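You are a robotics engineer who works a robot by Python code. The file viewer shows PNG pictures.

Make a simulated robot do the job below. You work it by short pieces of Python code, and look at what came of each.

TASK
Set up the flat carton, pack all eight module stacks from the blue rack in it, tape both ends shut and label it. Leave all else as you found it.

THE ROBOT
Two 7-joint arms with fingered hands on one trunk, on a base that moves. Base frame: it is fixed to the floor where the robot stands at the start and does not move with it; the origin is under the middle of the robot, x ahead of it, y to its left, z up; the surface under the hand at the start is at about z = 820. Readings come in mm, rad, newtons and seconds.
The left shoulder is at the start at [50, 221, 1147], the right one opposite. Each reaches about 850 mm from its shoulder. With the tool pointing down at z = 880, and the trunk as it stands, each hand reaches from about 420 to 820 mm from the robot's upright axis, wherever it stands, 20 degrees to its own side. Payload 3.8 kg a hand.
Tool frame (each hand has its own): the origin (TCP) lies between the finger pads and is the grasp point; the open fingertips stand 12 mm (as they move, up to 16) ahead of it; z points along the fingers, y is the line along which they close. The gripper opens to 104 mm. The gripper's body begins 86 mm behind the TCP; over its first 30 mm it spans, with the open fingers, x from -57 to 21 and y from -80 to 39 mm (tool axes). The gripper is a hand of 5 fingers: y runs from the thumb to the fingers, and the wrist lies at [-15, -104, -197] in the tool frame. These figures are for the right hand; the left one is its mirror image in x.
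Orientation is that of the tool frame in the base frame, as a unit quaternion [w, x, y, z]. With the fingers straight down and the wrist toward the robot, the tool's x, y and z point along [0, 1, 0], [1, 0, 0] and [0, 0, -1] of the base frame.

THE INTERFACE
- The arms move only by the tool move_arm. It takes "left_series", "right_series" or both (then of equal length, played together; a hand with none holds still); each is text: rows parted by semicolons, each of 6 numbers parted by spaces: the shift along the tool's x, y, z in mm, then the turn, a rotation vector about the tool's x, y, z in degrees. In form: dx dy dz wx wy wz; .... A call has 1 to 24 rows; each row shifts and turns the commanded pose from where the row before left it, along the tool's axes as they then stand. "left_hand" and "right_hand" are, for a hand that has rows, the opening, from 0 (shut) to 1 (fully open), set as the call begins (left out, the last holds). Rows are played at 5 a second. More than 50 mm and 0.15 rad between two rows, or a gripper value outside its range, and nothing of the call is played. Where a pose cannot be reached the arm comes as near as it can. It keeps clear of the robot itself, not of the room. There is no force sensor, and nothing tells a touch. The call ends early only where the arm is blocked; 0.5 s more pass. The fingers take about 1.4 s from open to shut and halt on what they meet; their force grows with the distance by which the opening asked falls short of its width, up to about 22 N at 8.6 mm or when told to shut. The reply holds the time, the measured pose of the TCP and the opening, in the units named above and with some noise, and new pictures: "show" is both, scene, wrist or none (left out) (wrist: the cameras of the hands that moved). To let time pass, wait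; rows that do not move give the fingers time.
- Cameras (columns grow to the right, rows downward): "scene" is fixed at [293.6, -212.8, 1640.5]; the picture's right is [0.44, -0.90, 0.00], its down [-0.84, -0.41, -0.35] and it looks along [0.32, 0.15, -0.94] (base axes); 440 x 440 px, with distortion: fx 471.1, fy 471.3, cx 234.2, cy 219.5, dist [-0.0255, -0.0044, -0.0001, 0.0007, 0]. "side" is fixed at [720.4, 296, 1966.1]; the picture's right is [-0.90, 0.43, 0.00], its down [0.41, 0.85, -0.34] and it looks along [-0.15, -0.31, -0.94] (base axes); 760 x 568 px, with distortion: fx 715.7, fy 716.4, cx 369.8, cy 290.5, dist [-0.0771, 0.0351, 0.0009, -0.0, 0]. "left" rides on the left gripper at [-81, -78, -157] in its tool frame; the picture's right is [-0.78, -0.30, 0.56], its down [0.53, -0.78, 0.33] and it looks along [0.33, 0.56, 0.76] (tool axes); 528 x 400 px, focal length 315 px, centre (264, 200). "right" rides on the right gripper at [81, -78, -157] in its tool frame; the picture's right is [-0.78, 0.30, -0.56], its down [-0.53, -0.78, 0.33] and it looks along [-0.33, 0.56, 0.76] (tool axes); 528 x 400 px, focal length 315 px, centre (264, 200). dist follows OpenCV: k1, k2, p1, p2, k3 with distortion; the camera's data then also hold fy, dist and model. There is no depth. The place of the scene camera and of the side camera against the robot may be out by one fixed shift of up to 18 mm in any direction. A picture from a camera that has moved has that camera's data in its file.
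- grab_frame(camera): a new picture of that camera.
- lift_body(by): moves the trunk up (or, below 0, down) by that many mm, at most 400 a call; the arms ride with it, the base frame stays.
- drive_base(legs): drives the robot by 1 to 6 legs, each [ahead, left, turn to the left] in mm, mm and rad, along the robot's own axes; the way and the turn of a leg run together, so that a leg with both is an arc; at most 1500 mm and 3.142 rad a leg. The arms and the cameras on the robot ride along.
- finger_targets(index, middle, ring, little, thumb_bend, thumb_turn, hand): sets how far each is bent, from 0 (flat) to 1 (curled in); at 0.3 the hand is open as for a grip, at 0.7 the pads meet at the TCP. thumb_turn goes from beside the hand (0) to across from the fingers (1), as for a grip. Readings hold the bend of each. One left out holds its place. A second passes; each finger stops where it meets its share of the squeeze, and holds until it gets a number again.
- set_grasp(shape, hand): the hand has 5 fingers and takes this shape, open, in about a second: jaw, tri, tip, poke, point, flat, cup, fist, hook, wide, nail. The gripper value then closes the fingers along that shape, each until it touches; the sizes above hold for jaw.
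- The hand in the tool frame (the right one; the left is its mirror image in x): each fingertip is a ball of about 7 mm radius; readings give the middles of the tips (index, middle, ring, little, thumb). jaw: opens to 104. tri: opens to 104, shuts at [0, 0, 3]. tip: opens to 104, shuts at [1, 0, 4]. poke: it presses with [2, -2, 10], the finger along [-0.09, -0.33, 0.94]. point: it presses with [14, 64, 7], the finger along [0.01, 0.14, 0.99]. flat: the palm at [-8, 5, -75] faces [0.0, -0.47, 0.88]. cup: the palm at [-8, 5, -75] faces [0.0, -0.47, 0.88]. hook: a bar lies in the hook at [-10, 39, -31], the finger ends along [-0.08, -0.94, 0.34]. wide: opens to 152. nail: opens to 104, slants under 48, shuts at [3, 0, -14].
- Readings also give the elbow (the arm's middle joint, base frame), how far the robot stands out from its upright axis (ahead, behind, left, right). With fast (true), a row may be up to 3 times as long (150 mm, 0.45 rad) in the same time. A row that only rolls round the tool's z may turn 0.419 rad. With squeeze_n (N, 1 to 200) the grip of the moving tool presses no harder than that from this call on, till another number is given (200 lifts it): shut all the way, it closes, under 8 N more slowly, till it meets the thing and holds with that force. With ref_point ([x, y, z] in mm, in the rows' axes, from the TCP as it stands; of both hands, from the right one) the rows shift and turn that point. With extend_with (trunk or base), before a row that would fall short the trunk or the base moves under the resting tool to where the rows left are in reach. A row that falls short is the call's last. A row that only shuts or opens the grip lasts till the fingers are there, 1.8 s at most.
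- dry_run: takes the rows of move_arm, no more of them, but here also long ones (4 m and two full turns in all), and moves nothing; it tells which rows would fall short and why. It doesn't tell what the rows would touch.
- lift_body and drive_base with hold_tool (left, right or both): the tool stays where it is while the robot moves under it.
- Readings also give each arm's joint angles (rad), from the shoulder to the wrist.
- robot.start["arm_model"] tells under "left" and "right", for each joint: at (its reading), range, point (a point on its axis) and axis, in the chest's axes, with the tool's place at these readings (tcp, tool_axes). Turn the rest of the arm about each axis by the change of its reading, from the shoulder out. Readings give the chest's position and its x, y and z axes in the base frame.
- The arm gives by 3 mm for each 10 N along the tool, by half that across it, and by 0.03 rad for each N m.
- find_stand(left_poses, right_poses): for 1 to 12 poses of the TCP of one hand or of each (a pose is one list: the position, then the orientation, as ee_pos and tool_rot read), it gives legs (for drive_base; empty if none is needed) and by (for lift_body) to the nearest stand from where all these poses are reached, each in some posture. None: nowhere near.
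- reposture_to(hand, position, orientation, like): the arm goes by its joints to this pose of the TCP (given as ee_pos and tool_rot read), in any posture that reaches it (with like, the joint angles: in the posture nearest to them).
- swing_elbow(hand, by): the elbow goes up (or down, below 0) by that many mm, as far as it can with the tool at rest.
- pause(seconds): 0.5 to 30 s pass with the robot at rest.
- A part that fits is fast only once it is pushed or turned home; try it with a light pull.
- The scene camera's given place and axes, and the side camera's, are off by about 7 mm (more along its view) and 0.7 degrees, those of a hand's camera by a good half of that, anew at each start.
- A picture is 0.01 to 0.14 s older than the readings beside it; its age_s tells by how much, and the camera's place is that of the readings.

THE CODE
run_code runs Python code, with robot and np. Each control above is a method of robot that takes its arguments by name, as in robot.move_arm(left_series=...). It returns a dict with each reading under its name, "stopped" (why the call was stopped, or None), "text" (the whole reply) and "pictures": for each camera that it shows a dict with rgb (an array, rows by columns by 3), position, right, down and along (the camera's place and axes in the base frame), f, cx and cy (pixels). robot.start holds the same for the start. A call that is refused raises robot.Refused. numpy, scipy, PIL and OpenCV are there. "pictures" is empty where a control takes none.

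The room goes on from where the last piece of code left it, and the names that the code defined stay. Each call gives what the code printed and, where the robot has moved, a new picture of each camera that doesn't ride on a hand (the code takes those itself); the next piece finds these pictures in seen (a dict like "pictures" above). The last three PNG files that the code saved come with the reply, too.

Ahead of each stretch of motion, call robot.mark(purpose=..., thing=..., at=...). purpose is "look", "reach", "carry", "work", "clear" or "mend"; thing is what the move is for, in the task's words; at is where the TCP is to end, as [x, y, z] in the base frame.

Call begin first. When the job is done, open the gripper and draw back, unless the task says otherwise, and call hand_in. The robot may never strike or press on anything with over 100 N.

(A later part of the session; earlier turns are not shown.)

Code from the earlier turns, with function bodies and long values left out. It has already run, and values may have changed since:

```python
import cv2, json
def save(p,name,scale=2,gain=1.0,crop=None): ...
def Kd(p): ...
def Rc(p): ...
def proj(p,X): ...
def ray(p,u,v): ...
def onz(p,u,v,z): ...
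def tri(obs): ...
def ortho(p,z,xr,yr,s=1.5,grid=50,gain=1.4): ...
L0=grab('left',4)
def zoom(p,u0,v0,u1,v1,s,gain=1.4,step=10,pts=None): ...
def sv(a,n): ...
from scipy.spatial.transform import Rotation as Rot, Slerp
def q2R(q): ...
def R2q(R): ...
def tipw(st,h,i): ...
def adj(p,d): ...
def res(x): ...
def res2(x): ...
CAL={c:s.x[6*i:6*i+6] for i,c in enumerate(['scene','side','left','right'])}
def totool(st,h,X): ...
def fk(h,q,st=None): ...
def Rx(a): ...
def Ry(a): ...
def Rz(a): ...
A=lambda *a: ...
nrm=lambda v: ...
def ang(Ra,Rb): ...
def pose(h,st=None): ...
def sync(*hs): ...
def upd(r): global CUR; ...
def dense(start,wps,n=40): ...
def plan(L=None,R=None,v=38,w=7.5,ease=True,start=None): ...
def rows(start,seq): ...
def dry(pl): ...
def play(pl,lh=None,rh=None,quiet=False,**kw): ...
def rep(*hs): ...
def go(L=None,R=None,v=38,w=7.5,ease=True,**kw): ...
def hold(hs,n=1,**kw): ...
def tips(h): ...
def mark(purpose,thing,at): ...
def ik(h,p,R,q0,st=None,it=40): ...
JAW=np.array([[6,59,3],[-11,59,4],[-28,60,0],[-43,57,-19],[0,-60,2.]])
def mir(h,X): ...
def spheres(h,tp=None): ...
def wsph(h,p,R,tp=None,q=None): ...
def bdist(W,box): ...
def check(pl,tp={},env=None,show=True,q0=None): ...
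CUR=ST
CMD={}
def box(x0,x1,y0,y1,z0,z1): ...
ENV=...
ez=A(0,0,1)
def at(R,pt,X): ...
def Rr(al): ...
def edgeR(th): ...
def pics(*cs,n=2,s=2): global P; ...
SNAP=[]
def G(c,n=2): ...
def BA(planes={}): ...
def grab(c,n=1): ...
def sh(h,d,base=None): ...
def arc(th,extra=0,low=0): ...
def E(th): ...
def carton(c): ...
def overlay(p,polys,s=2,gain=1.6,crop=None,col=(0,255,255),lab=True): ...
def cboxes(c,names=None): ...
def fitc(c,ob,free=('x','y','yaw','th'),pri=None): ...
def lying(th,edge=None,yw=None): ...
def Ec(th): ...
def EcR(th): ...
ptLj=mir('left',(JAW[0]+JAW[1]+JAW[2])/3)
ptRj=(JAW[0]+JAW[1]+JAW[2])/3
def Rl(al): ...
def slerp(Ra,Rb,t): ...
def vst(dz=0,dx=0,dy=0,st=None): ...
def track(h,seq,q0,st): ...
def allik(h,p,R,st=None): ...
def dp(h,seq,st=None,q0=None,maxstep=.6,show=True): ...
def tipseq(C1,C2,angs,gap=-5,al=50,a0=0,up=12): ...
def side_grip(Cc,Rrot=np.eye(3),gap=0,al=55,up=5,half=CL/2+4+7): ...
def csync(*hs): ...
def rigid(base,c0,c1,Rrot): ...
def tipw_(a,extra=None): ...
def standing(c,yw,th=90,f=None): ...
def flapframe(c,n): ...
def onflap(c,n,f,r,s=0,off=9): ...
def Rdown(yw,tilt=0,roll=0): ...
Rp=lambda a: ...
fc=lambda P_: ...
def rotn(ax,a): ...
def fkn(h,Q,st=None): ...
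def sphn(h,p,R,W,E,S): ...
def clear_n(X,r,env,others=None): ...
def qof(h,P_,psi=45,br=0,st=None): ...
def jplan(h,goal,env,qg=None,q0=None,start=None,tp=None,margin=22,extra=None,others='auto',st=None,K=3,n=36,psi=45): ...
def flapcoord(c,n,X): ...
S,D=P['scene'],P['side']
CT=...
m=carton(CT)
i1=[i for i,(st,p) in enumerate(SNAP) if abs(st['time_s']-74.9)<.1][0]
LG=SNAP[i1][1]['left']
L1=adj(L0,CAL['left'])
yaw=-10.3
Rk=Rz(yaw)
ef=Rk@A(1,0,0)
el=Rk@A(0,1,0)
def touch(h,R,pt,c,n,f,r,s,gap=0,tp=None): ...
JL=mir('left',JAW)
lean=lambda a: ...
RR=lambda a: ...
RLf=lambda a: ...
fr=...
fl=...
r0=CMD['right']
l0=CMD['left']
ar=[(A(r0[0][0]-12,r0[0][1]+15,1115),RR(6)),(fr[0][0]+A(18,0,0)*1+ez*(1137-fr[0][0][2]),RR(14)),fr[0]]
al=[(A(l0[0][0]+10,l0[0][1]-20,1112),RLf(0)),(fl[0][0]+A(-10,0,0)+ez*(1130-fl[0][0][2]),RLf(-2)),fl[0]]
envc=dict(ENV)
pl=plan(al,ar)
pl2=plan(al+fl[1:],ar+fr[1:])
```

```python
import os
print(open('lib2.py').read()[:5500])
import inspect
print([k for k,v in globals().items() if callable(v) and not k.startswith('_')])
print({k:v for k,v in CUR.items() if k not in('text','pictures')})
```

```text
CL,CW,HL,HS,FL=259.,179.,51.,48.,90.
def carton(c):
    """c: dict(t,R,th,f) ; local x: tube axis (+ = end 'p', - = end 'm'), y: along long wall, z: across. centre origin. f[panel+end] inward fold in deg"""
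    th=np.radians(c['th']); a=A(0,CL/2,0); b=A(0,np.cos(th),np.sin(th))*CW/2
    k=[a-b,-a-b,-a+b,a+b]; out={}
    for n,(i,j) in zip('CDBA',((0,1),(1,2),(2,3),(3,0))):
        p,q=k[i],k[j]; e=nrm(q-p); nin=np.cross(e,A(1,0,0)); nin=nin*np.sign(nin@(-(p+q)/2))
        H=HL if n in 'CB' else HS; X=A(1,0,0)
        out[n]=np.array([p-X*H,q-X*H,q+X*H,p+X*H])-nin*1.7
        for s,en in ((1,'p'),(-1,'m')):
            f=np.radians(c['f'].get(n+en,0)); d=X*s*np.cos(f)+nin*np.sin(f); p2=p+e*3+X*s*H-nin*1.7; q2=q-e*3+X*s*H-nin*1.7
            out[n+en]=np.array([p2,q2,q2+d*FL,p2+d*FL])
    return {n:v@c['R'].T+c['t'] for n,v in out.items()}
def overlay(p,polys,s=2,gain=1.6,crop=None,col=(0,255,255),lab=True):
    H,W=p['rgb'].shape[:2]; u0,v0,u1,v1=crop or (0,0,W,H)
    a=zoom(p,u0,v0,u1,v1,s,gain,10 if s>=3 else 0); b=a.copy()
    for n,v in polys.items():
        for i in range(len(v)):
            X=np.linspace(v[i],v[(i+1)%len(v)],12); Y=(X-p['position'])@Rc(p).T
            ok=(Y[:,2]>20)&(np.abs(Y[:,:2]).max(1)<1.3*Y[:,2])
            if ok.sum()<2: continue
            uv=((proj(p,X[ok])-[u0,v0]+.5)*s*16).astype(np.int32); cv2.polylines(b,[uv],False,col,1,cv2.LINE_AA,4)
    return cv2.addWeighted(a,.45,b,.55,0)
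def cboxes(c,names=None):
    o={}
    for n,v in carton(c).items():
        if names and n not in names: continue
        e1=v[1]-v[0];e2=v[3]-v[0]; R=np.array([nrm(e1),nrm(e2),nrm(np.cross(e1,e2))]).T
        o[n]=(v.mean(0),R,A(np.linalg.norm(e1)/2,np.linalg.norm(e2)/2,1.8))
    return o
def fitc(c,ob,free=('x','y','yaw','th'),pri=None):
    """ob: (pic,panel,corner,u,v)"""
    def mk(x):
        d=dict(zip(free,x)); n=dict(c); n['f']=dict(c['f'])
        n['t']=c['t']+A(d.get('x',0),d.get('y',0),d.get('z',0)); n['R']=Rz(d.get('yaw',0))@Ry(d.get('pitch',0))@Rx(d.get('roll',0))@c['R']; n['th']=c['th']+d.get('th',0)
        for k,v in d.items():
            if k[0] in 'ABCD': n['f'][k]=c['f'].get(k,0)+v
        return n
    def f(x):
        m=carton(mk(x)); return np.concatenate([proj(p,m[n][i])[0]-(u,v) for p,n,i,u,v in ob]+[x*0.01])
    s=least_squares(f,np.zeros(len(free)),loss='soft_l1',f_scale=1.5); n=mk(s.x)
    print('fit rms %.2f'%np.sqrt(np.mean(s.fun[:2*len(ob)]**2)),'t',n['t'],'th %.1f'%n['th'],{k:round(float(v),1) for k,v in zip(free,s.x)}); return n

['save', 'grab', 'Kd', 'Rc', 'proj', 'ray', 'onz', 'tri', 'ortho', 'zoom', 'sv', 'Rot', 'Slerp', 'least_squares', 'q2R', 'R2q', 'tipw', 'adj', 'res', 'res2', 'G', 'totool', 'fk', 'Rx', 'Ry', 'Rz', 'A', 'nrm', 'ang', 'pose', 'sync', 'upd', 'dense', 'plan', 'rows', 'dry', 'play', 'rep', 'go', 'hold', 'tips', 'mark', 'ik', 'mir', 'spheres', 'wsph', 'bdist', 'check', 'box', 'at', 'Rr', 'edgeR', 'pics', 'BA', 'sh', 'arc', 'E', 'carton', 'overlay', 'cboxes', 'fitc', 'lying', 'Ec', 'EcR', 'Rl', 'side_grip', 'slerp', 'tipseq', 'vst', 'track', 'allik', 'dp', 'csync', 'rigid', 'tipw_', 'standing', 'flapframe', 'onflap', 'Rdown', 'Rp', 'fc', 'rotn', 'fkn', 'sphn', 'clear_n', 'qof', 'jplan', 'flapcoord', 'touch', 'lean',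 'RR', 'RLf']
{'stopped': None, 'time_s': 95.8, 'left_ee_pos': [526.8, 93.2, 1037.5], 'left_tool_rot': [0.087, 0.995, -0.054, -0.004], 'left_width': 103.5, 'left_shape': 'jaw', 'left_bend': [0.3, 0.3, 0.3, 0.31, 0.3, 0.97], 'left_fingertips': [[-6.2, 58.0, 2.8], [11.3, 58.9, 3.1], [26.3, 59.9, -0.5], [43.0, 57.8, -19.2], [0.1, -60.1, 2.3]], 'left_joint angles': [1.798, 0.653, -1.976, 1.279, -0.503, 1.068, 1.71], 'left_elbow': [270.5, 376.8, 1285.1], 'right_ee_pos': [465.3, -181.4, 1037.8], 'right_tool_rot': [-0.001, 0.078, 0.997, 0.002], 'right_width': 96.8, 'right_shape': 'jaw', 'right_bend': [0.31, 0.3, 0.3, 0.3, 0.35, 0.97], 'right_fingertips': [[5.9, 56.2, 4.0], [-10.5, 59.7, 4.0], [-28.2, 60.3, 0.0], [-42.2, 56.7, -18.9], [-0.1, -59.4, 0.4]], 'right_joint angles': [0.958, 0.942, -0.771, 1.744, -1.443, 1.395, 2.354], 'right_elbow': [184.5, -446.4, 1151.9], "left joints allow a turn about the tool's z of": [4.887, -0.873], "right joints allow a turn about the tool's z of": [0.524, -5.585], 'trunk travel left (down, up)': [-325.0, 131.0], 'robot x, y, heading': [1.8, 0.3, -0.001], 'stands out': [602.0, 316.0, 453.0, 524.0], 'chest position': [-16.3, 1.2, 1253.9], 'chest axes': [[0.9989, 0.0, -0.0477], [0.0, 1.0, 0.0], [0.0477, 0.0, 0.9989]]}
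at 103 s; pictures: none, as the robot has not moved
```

```python
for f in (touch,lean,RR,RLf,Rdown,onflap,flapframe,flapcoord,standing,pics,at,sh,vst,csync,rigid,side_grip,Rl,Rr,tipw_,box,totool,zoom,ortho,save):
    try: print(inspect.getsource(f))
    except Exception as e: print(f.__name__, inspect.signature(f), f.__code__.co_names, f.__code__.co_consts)
P=pics()
sv(np.hstack([overlay(P['scene'],carton(CT),2,1.3)[:800,:880], cv2.resize(overlay(P['side'],carton(CT),2,1.3),(1070,800))]),'a.png')
sv(np.hstack([overlay(P['left'],carton(CT),2,1.3),overlay(P['right'],carton(CT),2,1.3)]),'b.png')
```

```text
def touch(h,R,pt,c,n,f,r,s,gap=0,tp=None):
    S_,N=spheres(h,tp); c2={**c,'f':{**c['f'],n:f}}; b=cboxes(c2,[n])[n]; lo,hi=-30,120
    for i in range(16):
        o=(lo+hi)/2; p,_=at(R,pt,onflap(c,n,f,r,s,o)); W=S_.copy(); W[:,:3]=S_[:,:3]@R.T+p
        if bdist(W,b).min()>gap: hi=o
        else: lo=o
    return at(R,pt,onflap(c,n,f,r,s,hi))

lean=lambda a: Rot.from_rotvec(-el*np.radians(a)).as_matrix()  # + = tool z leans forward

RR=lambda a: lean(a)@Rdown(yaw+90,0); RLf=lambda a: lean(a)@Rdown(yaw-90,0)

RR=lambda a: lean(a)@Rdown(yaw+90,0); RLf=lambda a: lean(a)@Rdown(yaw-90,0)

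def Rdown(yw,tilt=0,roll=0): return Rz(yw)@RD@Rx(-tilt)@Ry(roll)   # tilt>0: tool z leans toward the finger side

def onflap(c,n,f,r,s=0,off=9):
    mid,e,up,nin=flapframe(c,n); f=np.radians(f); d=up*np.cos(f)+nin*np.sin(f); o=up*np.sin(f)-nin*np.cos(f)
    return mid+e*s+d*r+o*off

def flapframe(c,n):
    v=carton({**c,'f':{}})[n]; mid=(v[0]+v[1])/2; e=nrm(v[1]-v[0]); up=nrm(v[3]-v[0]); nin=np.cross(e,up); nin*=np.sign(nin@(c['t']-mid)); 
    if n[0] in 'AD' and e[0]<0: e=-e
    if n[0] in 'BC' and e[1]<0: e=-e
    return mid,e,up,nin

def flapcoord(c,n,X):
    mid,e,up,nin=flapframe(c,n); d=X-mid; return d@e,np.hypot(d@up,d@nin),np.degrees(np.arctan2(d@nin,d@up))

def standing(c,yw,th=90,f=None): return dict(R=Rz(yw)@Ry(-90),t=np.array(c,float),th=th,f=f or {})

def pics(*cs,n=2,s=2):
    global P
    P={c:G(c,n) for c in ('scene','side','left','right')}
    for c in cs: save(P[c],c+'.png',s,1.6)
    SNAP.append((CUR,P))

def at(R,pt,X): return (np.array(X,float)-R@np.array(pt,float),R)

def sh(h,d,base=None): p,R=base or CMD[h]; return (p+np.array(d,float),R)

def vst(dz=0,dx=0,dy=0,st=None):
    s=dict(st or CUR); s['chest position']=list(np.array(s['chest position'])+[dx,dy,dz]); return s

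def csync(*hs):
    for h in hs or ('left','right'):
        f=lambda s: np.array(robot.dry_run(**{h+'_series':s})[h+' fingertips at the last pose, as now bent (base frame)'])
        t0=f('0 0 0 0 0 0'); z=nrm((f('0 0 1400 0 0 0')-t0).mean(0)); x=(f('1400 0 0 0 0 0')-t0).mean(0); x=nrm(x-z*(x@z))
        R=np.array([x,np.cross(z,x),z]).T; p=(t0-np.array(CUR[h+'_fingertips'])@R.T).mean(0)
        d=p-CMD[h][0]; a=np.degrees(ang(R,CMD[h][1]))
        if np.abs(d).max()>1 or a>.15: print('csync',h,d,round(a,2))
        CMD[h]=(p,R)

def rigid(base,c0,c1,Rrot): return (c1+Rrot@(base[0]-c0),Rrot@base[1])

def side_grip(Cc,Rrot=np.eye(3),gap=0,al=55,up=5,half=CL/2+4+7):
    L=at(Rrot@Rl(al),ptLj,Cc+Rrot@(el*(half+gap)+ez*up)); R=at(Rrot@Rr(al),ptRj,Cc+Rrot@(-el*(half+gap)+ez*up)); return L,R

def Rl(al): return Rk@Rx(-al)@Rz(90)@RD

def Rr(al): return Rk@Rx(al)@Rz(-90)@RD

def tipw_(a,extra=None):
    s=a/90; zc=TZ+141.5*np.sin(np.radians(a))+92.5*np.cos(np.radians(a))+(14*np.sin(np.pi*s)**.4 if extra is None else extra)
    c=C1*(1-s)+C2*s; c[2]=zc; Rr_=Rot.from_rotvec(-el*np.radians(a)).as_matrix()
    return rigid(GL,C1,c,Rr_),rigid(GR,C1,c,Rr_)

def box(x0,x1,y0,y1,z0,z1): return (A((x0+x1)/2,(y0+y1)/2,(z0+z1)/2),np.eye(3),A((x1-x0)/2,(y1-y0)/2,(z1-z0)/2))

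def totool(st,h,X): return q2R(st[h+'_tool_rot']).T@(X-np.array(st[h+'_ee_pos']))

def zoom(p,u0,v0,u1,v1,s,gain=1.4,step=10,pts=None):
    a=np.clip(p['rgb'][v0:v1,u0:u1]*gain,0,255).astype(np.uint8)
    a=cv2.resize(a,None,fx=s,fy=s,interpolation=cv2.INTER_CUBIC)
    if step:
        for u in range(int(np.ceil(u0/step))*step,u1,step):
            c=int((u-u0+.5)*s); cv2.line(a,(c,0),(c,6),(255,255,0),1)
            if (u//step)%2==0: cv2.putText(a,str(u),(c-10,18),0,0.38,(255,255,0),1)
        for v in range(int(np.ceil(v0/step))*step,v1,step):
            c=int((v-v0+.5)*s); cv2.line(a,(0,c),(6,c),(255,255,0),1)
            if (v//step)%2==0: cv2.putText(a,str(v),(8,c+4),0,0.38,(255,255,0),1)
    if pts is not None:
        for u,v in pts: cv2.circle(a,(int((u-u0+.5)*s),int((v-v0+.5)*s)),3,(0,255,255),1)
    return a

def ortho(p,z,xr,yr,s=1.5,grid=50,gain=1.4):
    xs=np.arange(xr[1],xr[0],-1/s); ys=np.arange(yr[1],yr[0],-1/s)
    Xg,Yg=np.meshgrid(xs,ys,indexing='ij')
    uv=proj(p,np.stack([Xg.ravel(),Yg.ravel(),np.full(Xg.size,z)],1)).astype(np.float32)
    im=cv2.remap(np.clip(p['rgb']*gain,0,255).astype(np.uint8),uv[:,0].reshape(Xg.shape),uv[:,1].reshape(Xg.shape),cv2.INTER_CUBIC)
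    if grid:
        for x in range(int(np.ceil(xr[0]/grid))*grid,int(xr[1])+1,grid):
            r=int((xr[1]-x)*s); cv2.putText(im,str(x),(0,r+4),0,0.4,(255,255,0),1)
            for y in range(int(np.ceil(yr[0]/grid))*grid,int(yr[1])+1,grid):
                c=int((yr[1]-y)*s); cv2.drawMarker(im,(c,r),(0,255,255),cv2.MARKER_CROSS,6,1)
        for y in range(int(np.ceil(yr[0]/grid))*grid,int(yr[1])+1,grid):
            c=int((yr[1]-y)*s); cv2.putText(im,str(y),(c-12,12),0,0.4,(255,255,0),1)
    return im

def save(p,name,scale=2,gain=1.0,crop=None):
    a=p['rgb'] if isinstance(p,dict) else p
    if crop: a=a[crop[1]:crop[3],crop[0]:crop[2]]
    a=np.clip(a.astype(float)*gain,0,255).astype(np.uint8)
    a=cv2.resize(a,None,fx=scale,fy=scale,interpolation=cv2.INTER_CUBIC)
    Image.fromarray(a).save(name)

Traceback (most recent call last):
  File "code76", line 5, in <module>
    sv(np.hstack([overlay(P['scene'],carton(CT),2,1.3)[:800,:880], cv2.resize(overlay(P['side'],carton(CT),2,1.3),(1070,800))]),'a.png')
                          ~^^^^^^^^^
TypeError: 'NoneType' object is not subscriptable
at 106 s; pictures: none, as the robot has not moved
```

```python
pics()
sv(np.hstack([overlay(P['scene'],carton(CT),2,1.3)[:800,:880], cv2.resize(overlay(P['side'],carton(CT),2,1.3),(1070,800))]),'a.png')
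sv(np.hstack([overlay(P['left'],carton(CT),2,1.3),overlay(P['right'],carton(CT),2,1.3)]),'b.png')
print(CT, ef, el, ez)
print(sorted(os.listdir('.')))
```

```text
{'R': array([[ 0.  ,  0.18, -0.98],
       [-0.  ,  0.98,  0.18],
       [ 1.  ,  0.  ,  0.  ]]), 't': array([518.06, -53.91, 961.5 ]), 'th': np.float64(91.22631935727972), 'f': {'Dp': 103, 'Ap': 88}} [ 0.98 -0.18  0.  ] [0.18 0.98 0.  ] [0. 0. 1.]
['.link', '.mark', '.new', '.shown', 'a.png', 'b.png', 'board.png', 'board2.png', 'c.png', 'c1.png', 'c2.png', 'left.png', 'lib.py', 'lib2.py', 'lib3.py', 'lib4.py', 'now.json', 'o.png', 'pics', 'printed.txt', 'right.png', 'scene.png']
at 109 s; pictures: a.png
```

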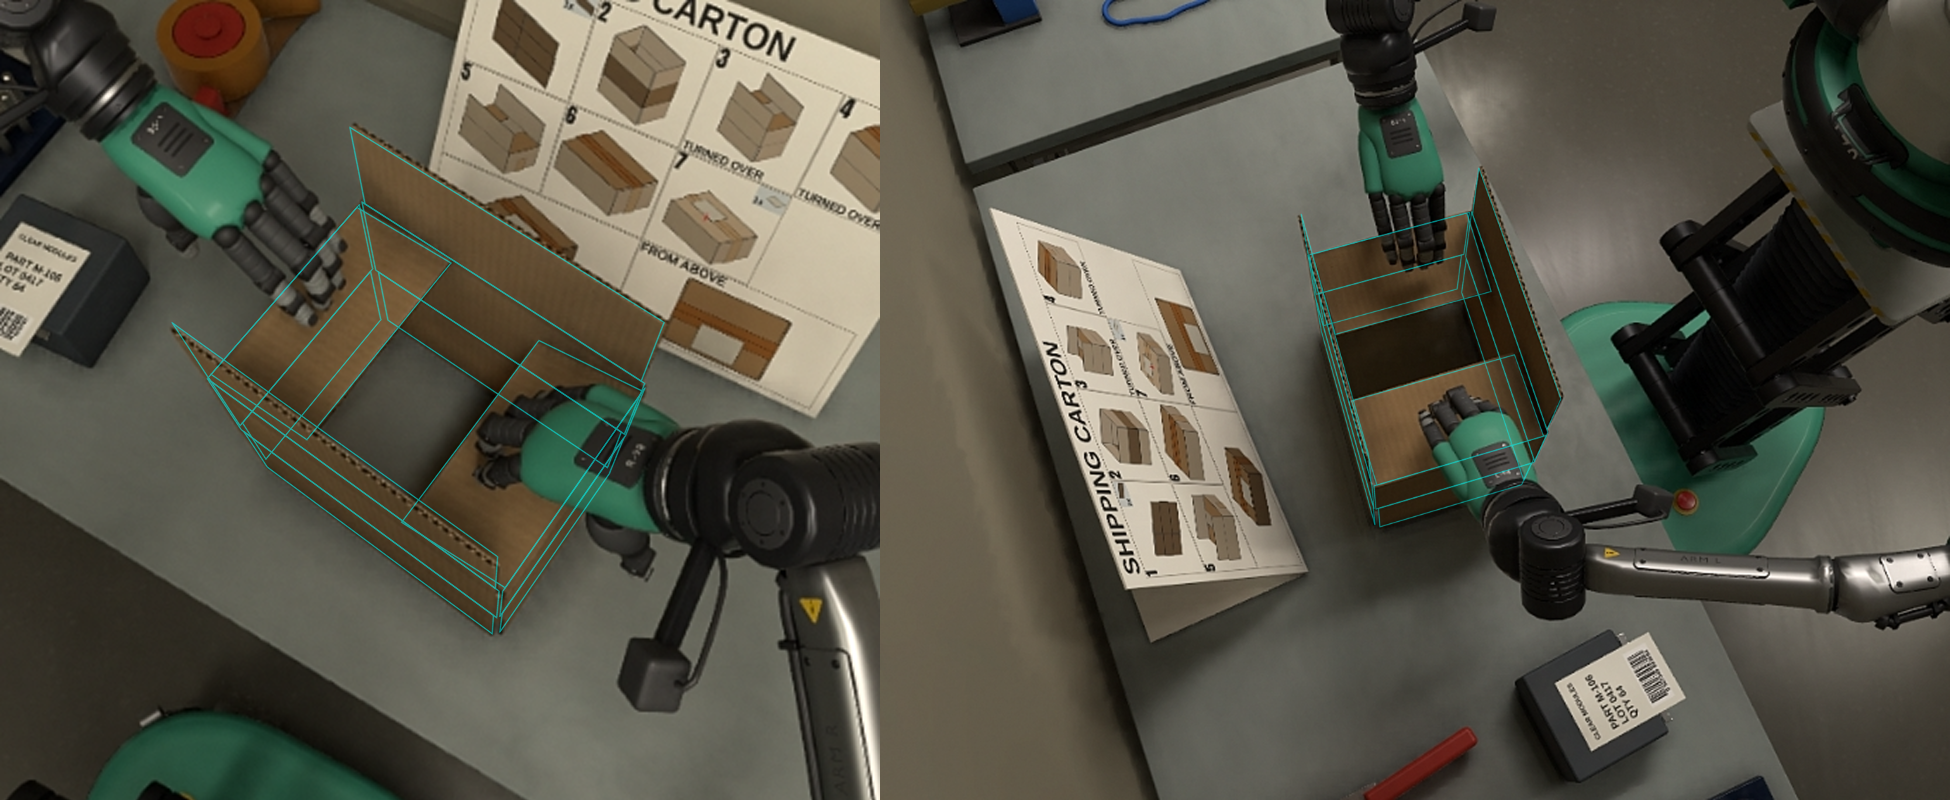

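View /workdir/runs/start0/b.png

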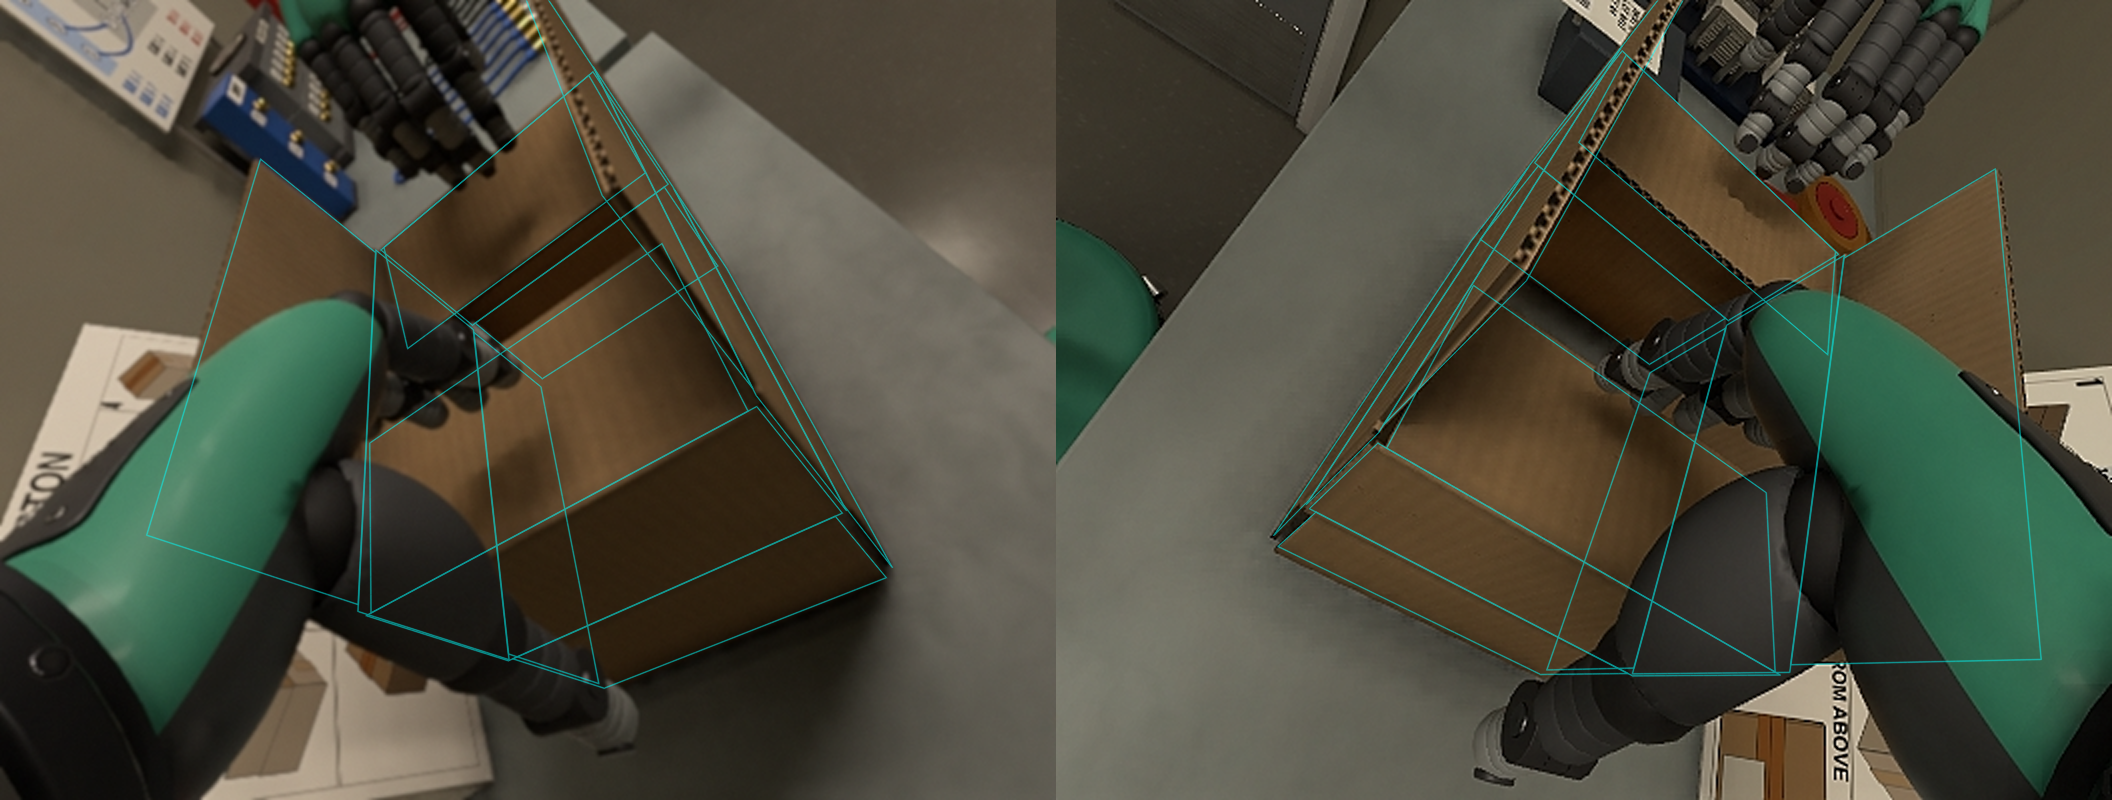

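View /workdir/runs/start0/board.png

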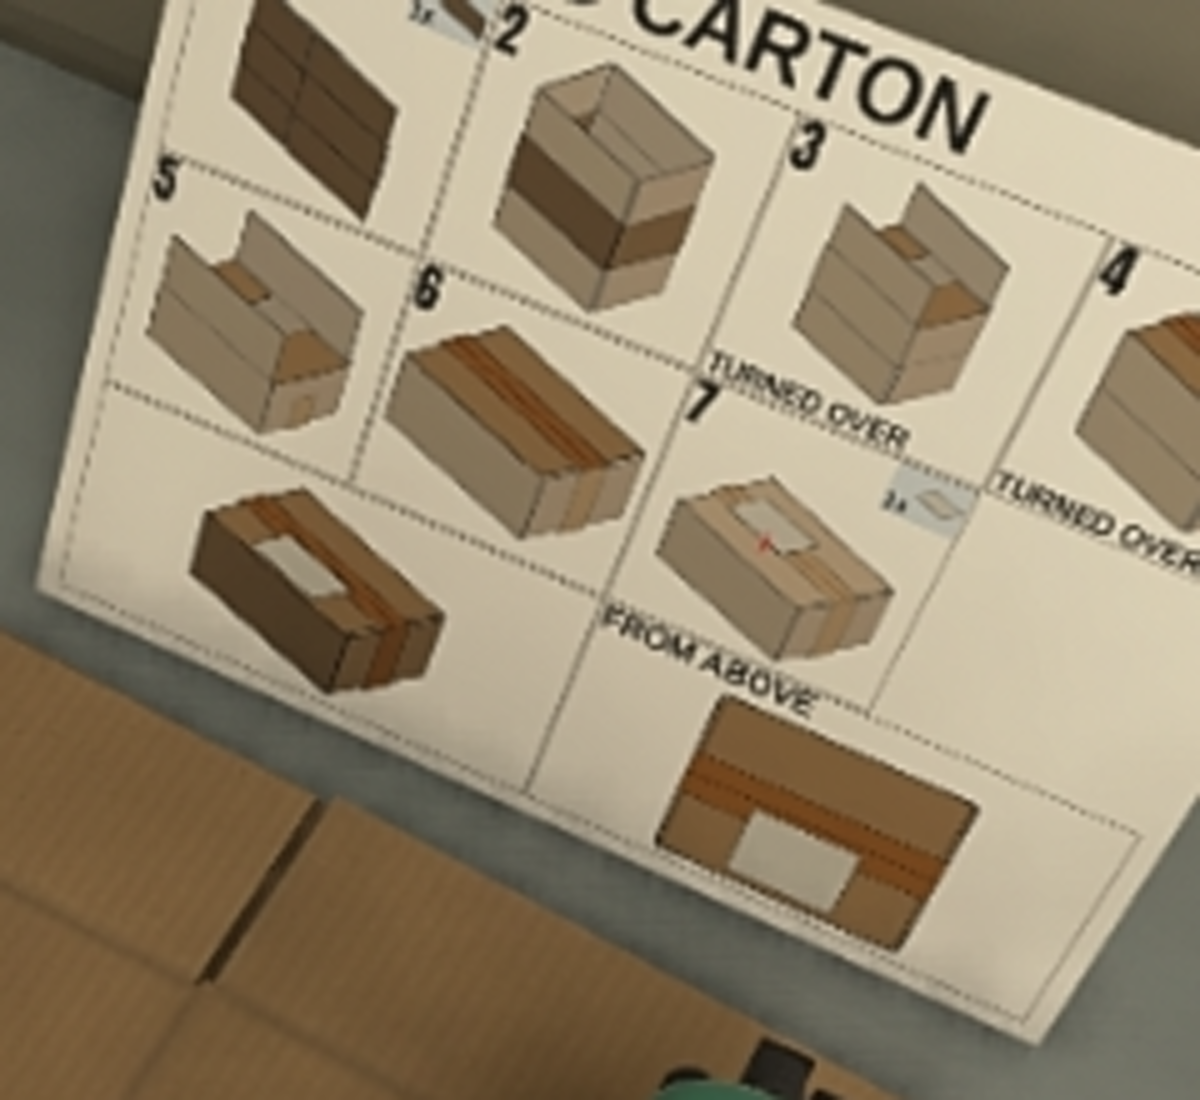

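View /workdir/runs/start0/board2.png

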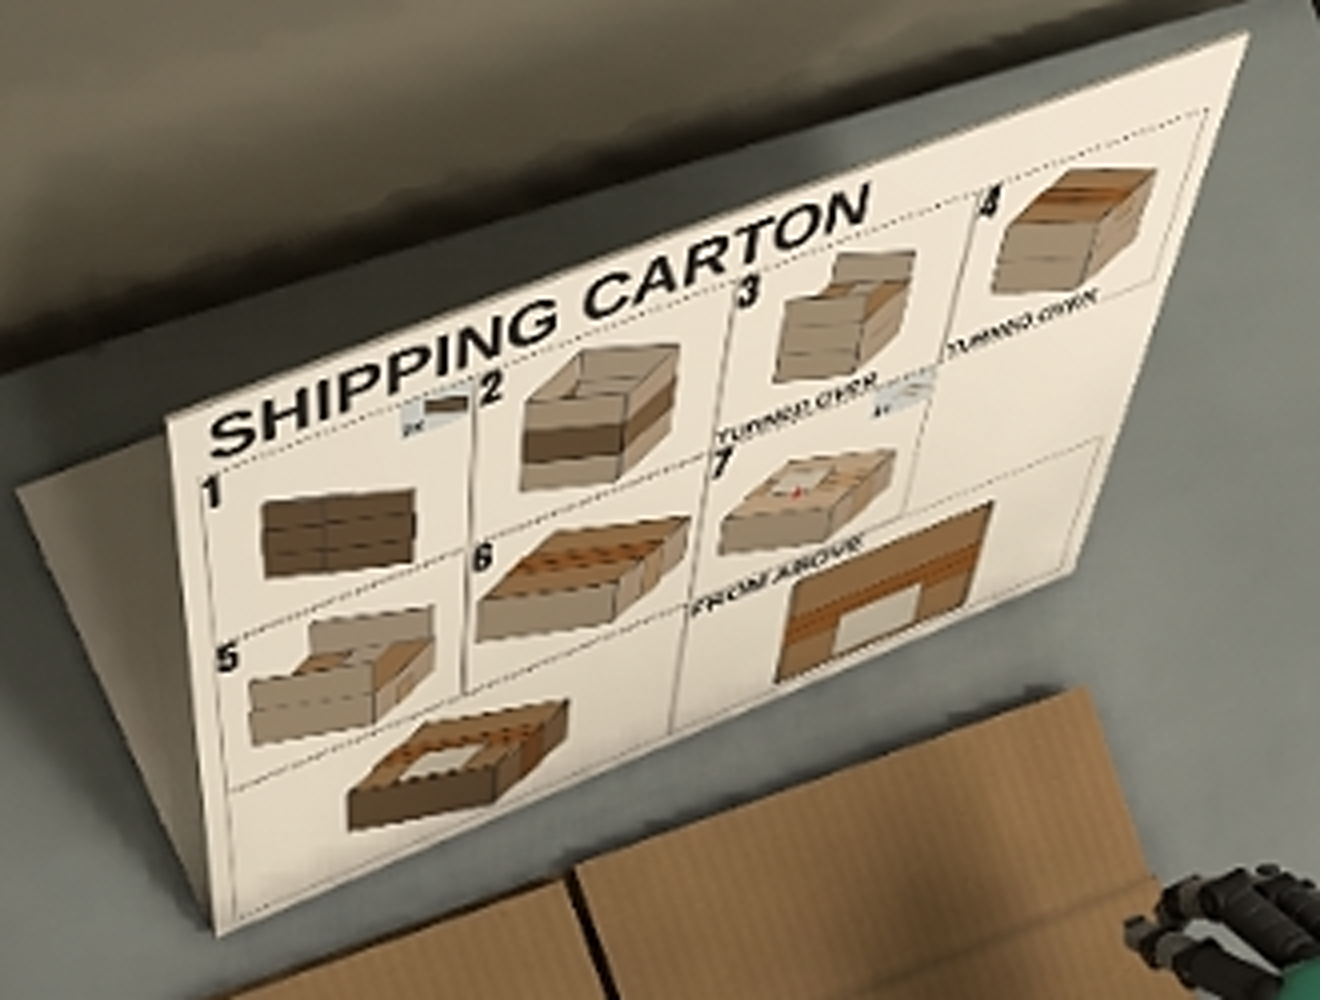

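```python
for n,x in (('ar',ar),('fr',fr),('al',al),('fl',fl)):
    print(n,[(p.round(),np.round(R[:,2],2)) for p,R in x])
print(ptRj,ptLj,ENV.keys())
print(flapframe(CT,'Bp'),flapframe(CT,'Cp'))
```

```text
ar [(array([ 452., -167., 1115.]), array([ 0.1 , -0.02, -0.99])), (array([ 374., -113., 1137.]), array([ 0.24, -0.04, -0.97])), (array([ 356., -113., 1062.]), array([ 0.3 , -0.06, -0.95]))]
fr [(array([ 356., -113., 1062.]), array([ 0.3 , -0.06, -0.95])), (array([ 370., -115., 1062.]), array([ 0.3 , -0.06, -0.95])), (array([ 401., -121., 1063.]), array([ 0.29, -0.05, -0.96])), (array([ 424., -125., 1056.]), array([ 0.24, -0.04, -0.97])), (array([ 442., -129., 1041.]), array([ 0.14, -0.02, -0.99])), (array([ 452., -130., 1023.]), array([ 0.03, -0.01, -1.  ]))]
al [(array([ 538.,   72., 1112.]), array([ 0.,  0., -1.])), (array([ 642.,    9., 1130.]), array([-0.03,  0.01, -1.  ])), (array([ 652.,    9., 1083.]), array([-0.05,  0.01, -1.  ]))]
fl [(array([ 652.,    9., 1083.]), array([-0.05,  0.01, -1.  ])), (array([ 639.,   12., 1083.]), array([-0.05,  0.01, -1.  ])), (array([ 612.,   16., 1082.]), array([ 0.,  0., -1.])), (array([ 588.,   21., 1070.]), array([ 0.05, -0.01, -1.  ])), (array([ 570.,   24., 1050.]), array([ 0.09, -0.02, -1.  ])), (array([ 562.,   25., 1023.]), array([ 0.09, -0.02, -1.  ]))]
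[-11.    59.33   2.33] [11.   59.33  2.33] dict_keys(['table', 'disp', 'board', 'gun', 'rack'])
(array([ 427.99,  -39.54, 1012.5 ]), array([0.18, 0.98, 0.  ]), array([ 0., -0.,  1.]), array([ 0.98, -0.18, -0.  ])) (array([ 608.12,  -68.29, 1012.5 ]), array([ 0.18,  0.98, -0.  ]), array([0., 0., 1.]), array([-0.98,  0.18,  0.  ]))
at 109 s; pictures: none, as the robot has not moved
```

```python
tpL=mir('left',JAW); tpR=JAW
fs=[-3,8,28,48,70,91]
lns=[16,16,16,15,12,8]
rl=[72,72,72,70,66,62]
fl=[touch('left',RLf(a),tpL[0],CT,'Cp',f,r,-22,gap=(2 if f<0 else 0),tp=tpL) for a,f,r in zip(lns,fs,rl)]
for (p,R),f in zip(fl,fs):
    print(f,p.round(),[np.round(flapcoord(CT,'Cp',p+R@t)).tolist() for t in tpL[[0,1,4]]])
for (p,R),f in zip(fr,fs):
    print(f,p.round(),[np.round(flapcoord(CT,'Bp',p+R@t)).tolist() for t in tpR[[1,2,3,4]]])
al=[(A(540,72,1112),RLf(6)),(fl[0][0]+A(-8,0,50),RLf(15)),fl[0]]
envc={**ENV,**cboxes(CT,['Ap','Dp','Bp','Cp'])}
pl=plan(al,ar); _=check(pl,dict(left=tpL,right=tpR),envc)
pl2=plan(al+fl[1:],ar+fr[1:],v=[38,38,30,14,16,16,16,12]); _=check(pl2,dict(left=tpL,right=tpR)); print(dry(pl2))
```

```text
-3 [ 641.  -37. 1088.] [[-22.0, 74.0, -17.0], [-22.0, 84.0, -27.0], [97.0, 79.0, -20.0]]
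8 [ 622.  -33. 1090.] [[-22.0, 73.0, -2.0], [-22.0, 79.0, -14.0], [97.0, 76.0, -6.0]]
28 [ 594.  -28. 1085.] [[-22.0, 73.0, 21.0], [-22.0, 72.0, 8.0], [97.0, 73.0, 16.0]]
48 [ 574.  -25. 1070.] [[-22.0, 71.0, 41.0], [-22.0, 64.0, 27.0], [97.0, 69.0, 36.0]]
70 [ 562.  -22. 1048.] [[-22.0, 67.0, 62.0], [-22.0, 54.0, 52.0], [97.0, 63.0, 58.0]]
91 [ 559.  -22. 1024.] [[-22.0, 63.0, 83.0], [-22.0, 46.0, 79.0], [97.0, 57.0, 80.0]]
-3 [ 356. -113. 1062.] [[-26.0, 67.0, -43.0], [-25.0, 66.0, -28.0], [-28.0, 84.0, -16.0], [-145.0, 74.0, -50.0]]
8 [ 370. -115. 1062.] [[-26.0, 59.0, -33.0], [-25.0, 60.0, -17.0], [-28.0, 81.0, -6.0], [-145.0, 64.0, -42.0]]
28 [ 401. -121. 1063.] [[-26.0, 50.0, -1.0], [-25.0, 61.0, 14.0], [-28.0, 85.0, 16.0], [-145.0, 50.0, -14.0]]
48 [ 424. -125. 1056.] [[-26.0, 48.0, 28.0], [-25.0, 64.0, 37.0], [-28.0, 87.0, 34.0], [-145.0, 44.0, 15.0]]
70 [ 442. -129. 1041.] [[-26.0, 49.0, 57.0], [-25.0, 67.0, 60.0], [-28.0, 88.0, 53.0], [-145.0, 41.0, 48.0]]
91 [ 452. -130. 1023.] [[-26.0, 52.0, 82.0], [-25.0, 69.0, 80.0], [-28.0, 88.0, 69.0], [-145.0, 41.0, 78.0]]
left 10 rows, ik err 0.1 q [ 1.76 -0.01 -1.94  0.49 -0.57  1.15  1.61] {'Cp': (5, 'finger', 9), 'Ap': (41, 'tip', 0)}
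right 10 rows, ik err 0.1 q [ 0.89  1.21 -0.82  2.45 -1.77  1.09  2.79] {'Bp': (14, 'tip', 9)}
hand-hand 99 at row 3
left 19 rows, ik err 0.3 q [ 1.8   0.28 -2.    1.1  -0.64  0.94  1.81] {}
right 19 rows, ik err 0.1 q [ 1.04  0.94 -0.96  1.86 -1.51  1.23  2.5 ] {}
hand-hand 24 at row 18
every row is in reach
at 112 s; pictures: scene, side
```

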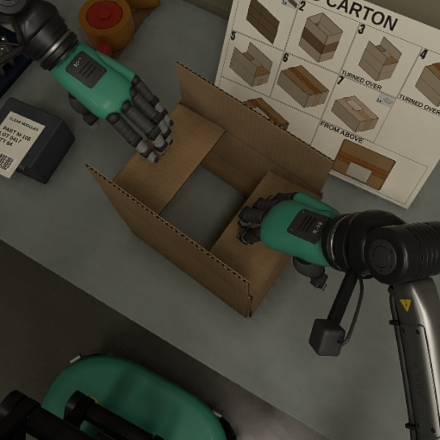

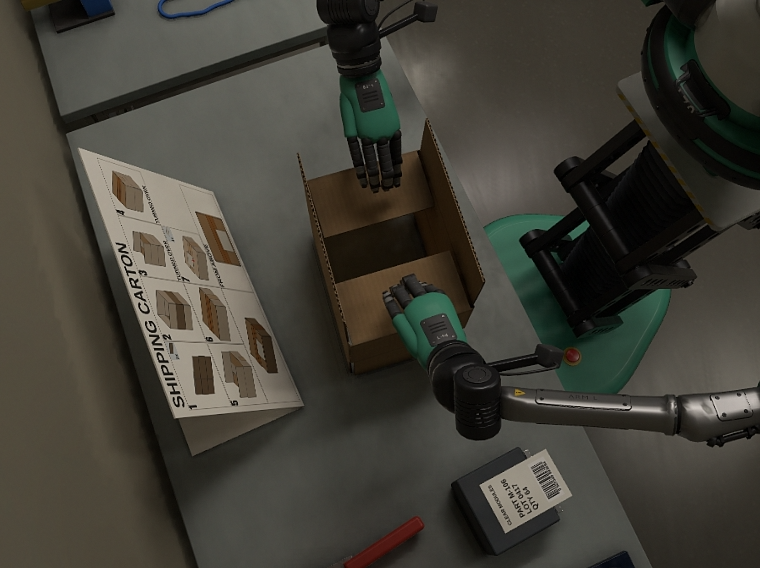

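```python
mark('reach','long flaps of the carton',fl[0][0])
r=go(al,ar,v=[38,38,26])
pics()
sv(np.hstack([overlay(P['left'],carton(CT),2,1.3),overlay(P['right'],carton(CT),2,1.3)]),'b.png')
```

```text
left t=114.5 pos [ 640.9  -36.8 1087.8] err [-0.2  -0.14 -0.19] rot err [ 0.12  0.28 -0.24] w 103.5 bend [0.3, 0.3, 0.3, 0.31, 0.3, 0.97] q [ 1.76  0.01 -1.89  0.51 -0.63  1.16  1.62]
right t=114.5 pos [ 355.6 -112.9 1061.3] err [-0.32 -0.05 -0.55] rot err [-0.12 -0.01  0.06] w 96.7 bend [0.31, 0.3, 0.3, 0.3, 0.35, 0.97] q [ 0.83  1.19 -0.76  2.45 -1.79  1.12  2.79]
at 116 s; pictures: scene, side
```

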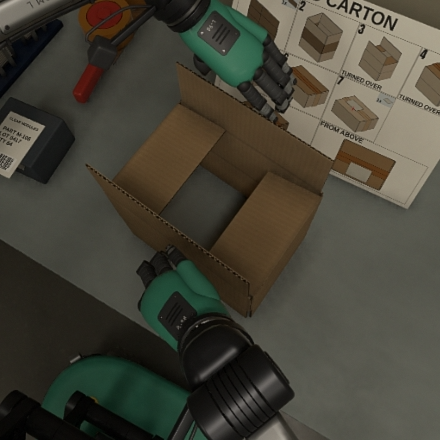

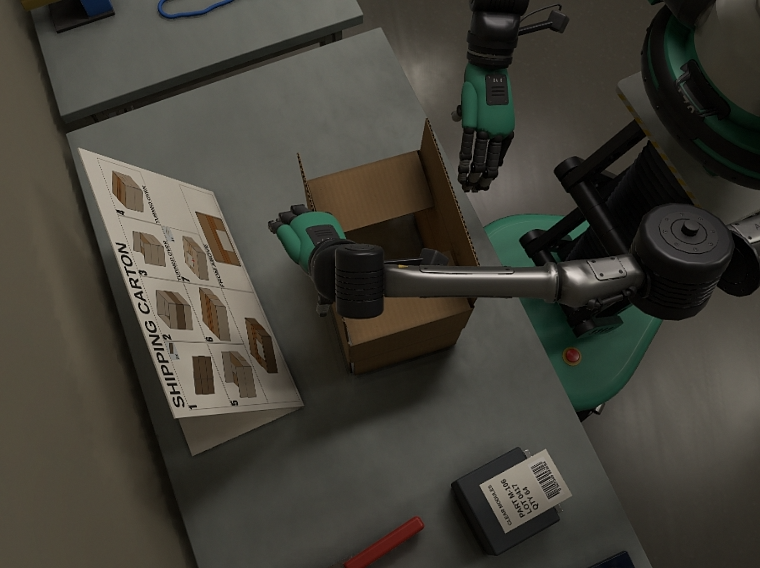

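```python
mark('work','long flaps of the carton',fl[-1][0])
fr2=[sh('right',ef*5,x) if i<2 else x for i,x in enumerate(fr[1:])]
r=go(fl[1:],fr2,v=[12,15,15,14,11])
pics('scene','left','right')
print(tips('left'),tips('right'))
```

```text
left t=119.0 pos [ 558.8  -21.3 1027.3] err [-0.23  0.49  3.28] rot err [-0.48 -0.13  0.49] w 104.1 bend [0.29, 0.3, 0.3, 0.31, 0.3, 0.97] q [ 1.8   0.29 -2.    1.11 -0.64  0.93  1.82]
right t=119.0 pos [ 452.1 -130.3 1026.7] err [-0.3   0.03  3.68] rot err [ 1.28 -0.42  0.57] w 96.1 bend [0.31, 0.29, 0.3, 0.32, 0.35, 0.97] q [ 0.93  0.89 -0.81  1.85 -1.55  1.29  2.48]
[[ 539.69  -77.9  1023.51]
 [ 560.19  -82.04 1025.01]
 [ 574.18  -84.71 1032.02]
 [ 588.22  -84.84 1052.89]
 [ 568.71   36.44 1025.22]] [[ 455.95  -73.86 1023.79]
 [ 471.69  -72.75 1026.06]
 [ 490.57  -76.96 1028.58]
 [ 503.53  -82.28 1047.85]
 [ 442.18 -188.84 1024.92]]
at 120 s; pictures: scene, side, scene.png, left.png, right.png
```

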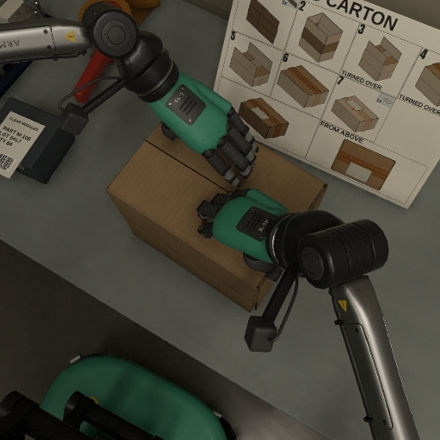

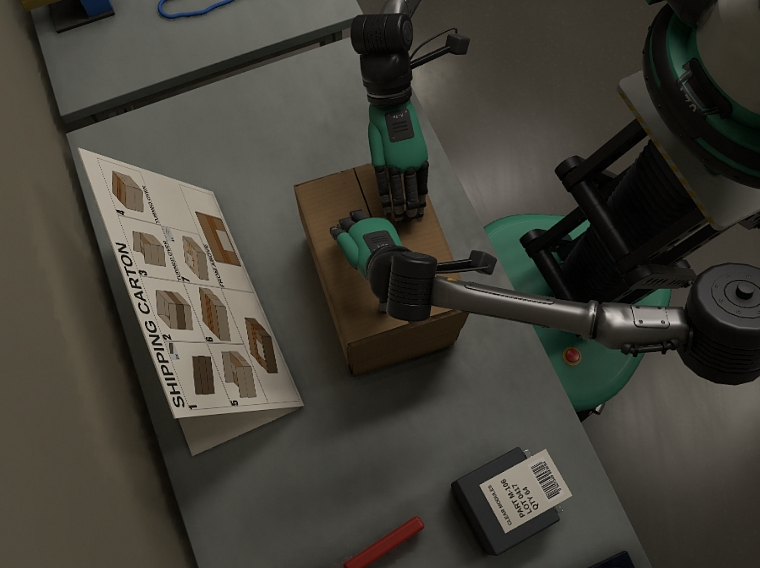

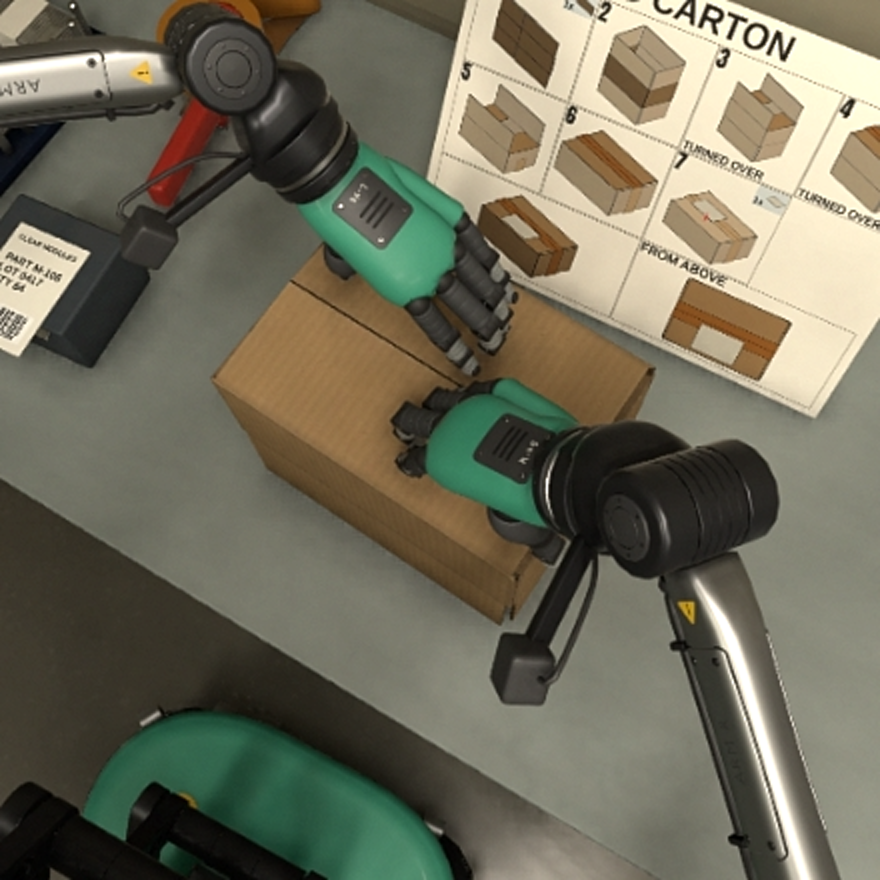

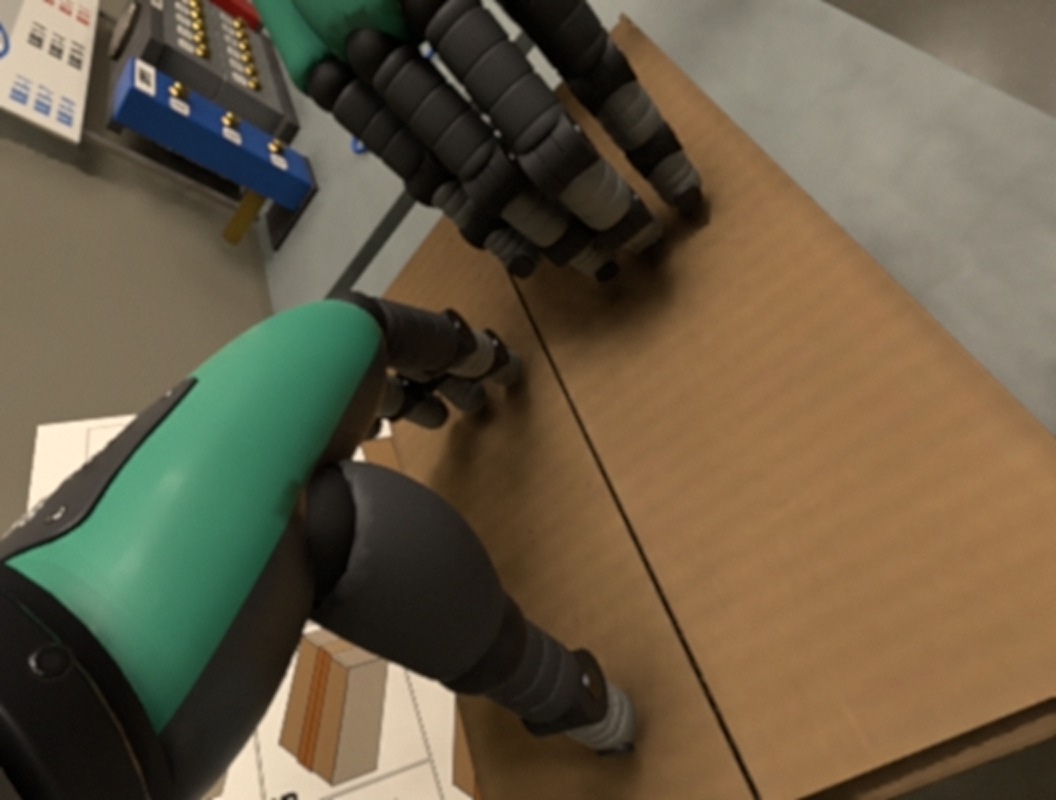

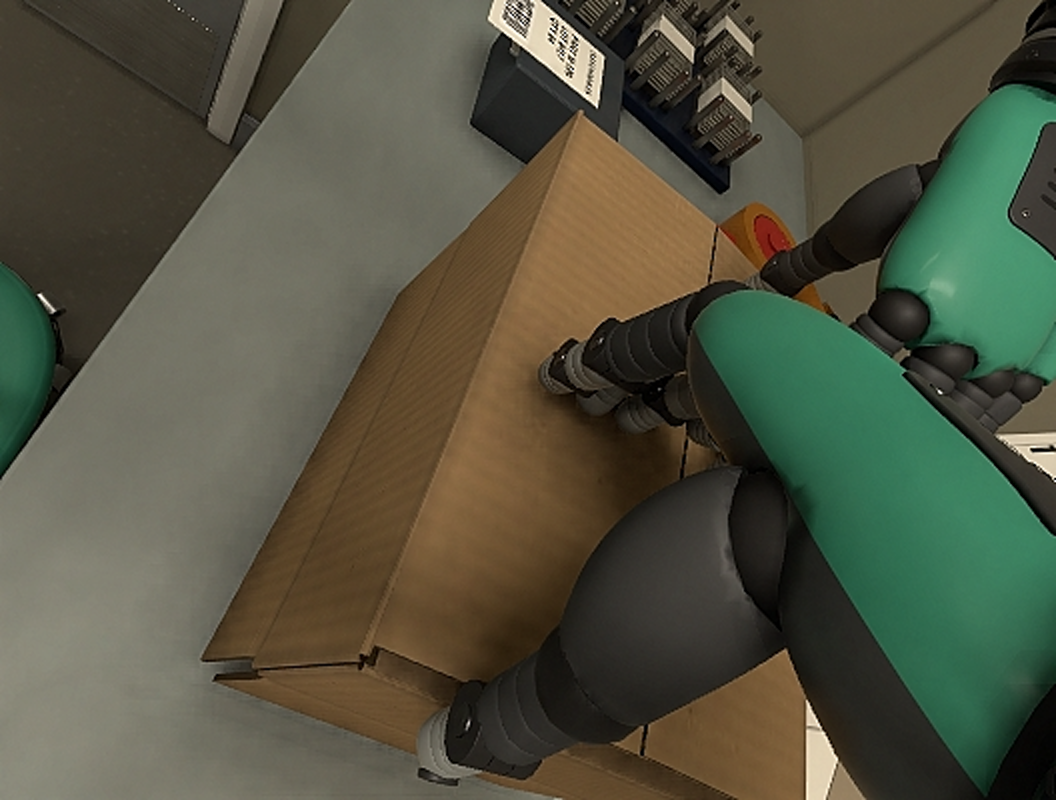

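```python
print(len(SNAP))
Xg=A(880,335,850); c=[]
for i,(st,Pp) in enumerate(SNAP):
    for k,p in Pp.items():
        Y=(Xg-p['position'])@Rc(p).T
        if Y[2]<50 or np.abs(Y[:2]).max()>1.2*Y[2]: continue
        uv=proj(p,Xg)[0]; H,W=p['rgb'].shape[:2]
        if 0<uv[0]<W and 0<uv[1]<H and k in('left','right'): c.append((i,k,uv.round(),round(np.linalg.norm(Y)),p['position'].round()))
for x in c: print(x)
print(proj(P['side'],Xg),proj(P['scene'],Xg))
```

```text
42
(22, 'left', array([101.,  22.]), 616, array([ 331.,  154., 1063.]))
(22, 'right', array([134., 376.]), 815, array([ 298., -195., 1059.]))
(23, 'left', array([102.,  23.]), 618, array([ 324.,  166., 1061.]))
(23, 'right', array([135., 368.]), 828, array([ 290., -210., 1053.]))
(24, 'left', array([103.,  23.]), 618, array([ 324.,  166., 1061.]))
(24, 'right', array([323., 197.]), 935, array([ 380., -394., 1154.]))
(25, 'left', array([107.,  26.]), 617, array([ 324.,  167., 1059.]))
(25, 'right', array([343., 206.]), 870, array([ 370., -307., 1139.]))
(26, 'left', array([104.,  23.]), 616, array([ 325.,  167., 1059.]))
(26, 'right', array([375., 172.]), 838, array([ 366., -264., 1132.]))
(27, 'left', array([104.,  22.]), 618, array([ 323.,  167., 1059.]))
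(27, 'right', array([428., 123.]), 821, array([ 366., -241., 1130.]))
(28, 'left', array([103.,  22.]), 618, array([ 324.,  167., 1059.]))
(28, 'right', array([354., 180.]), 863, array([ 361., -279., 1163.]))
(29, 'left', array([104.,  22.]), 617, array([ 324.,  167., 1058.]))
(29, 'right', array([430., 113.]), 803, array([ 377., -233., 1113.]))
(30, 'left', array([103.,  22.]), 618, array([ 324.,  167., 1059.]))
(30, 'right', array([430., 113.]), 803, array([ 377., -233., 1113.]))
(31, 'left', array([107.,  26.]), 616, array([ 325.,  168., 1059.]))
(31, 'right', array([431., 111.]), 804, array([ 376., -234., 1112.]))
(32, 'left', array([107.,  26.]), 616, array([ 325.,  168., 1059.]))
(32, 'right', array([431., 111.]), 804, array([ 376., -234., 1112.]))
(33, 'right', array([430., 112.]), 805, array([ 376., -235., 1113.]))
(34, 'right', array([430., 112.]), 805, array([ 376., -235., 1113.]))
(35, 'right', array([431., 113.]), 803, array([ 376., -233., 1111.]))
(36, 'right', array([398., 129.]), 841, array([ 374., -242., 1194.]))
(37, 'right', array([398., 129.]), 841, array([ 374., -242., 1194.]))
(38, 'right', array([398., 129.]), 841, array([ 374., -242., 1194.]))
(39, 'right', array([398., 129.]), 841, array([ 374., -242., 1194.]))
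(40, 'right', array([356., 170.]), 890, array([ 221., -162., 1183.]))
(41, 'right', array([395., 146.]), 812, array([ 353., -190., 1177.]))
[[277.57 611.25]] [[131.92   8.79]]
at 120 s; pictures: none, as the robot has not moved
```

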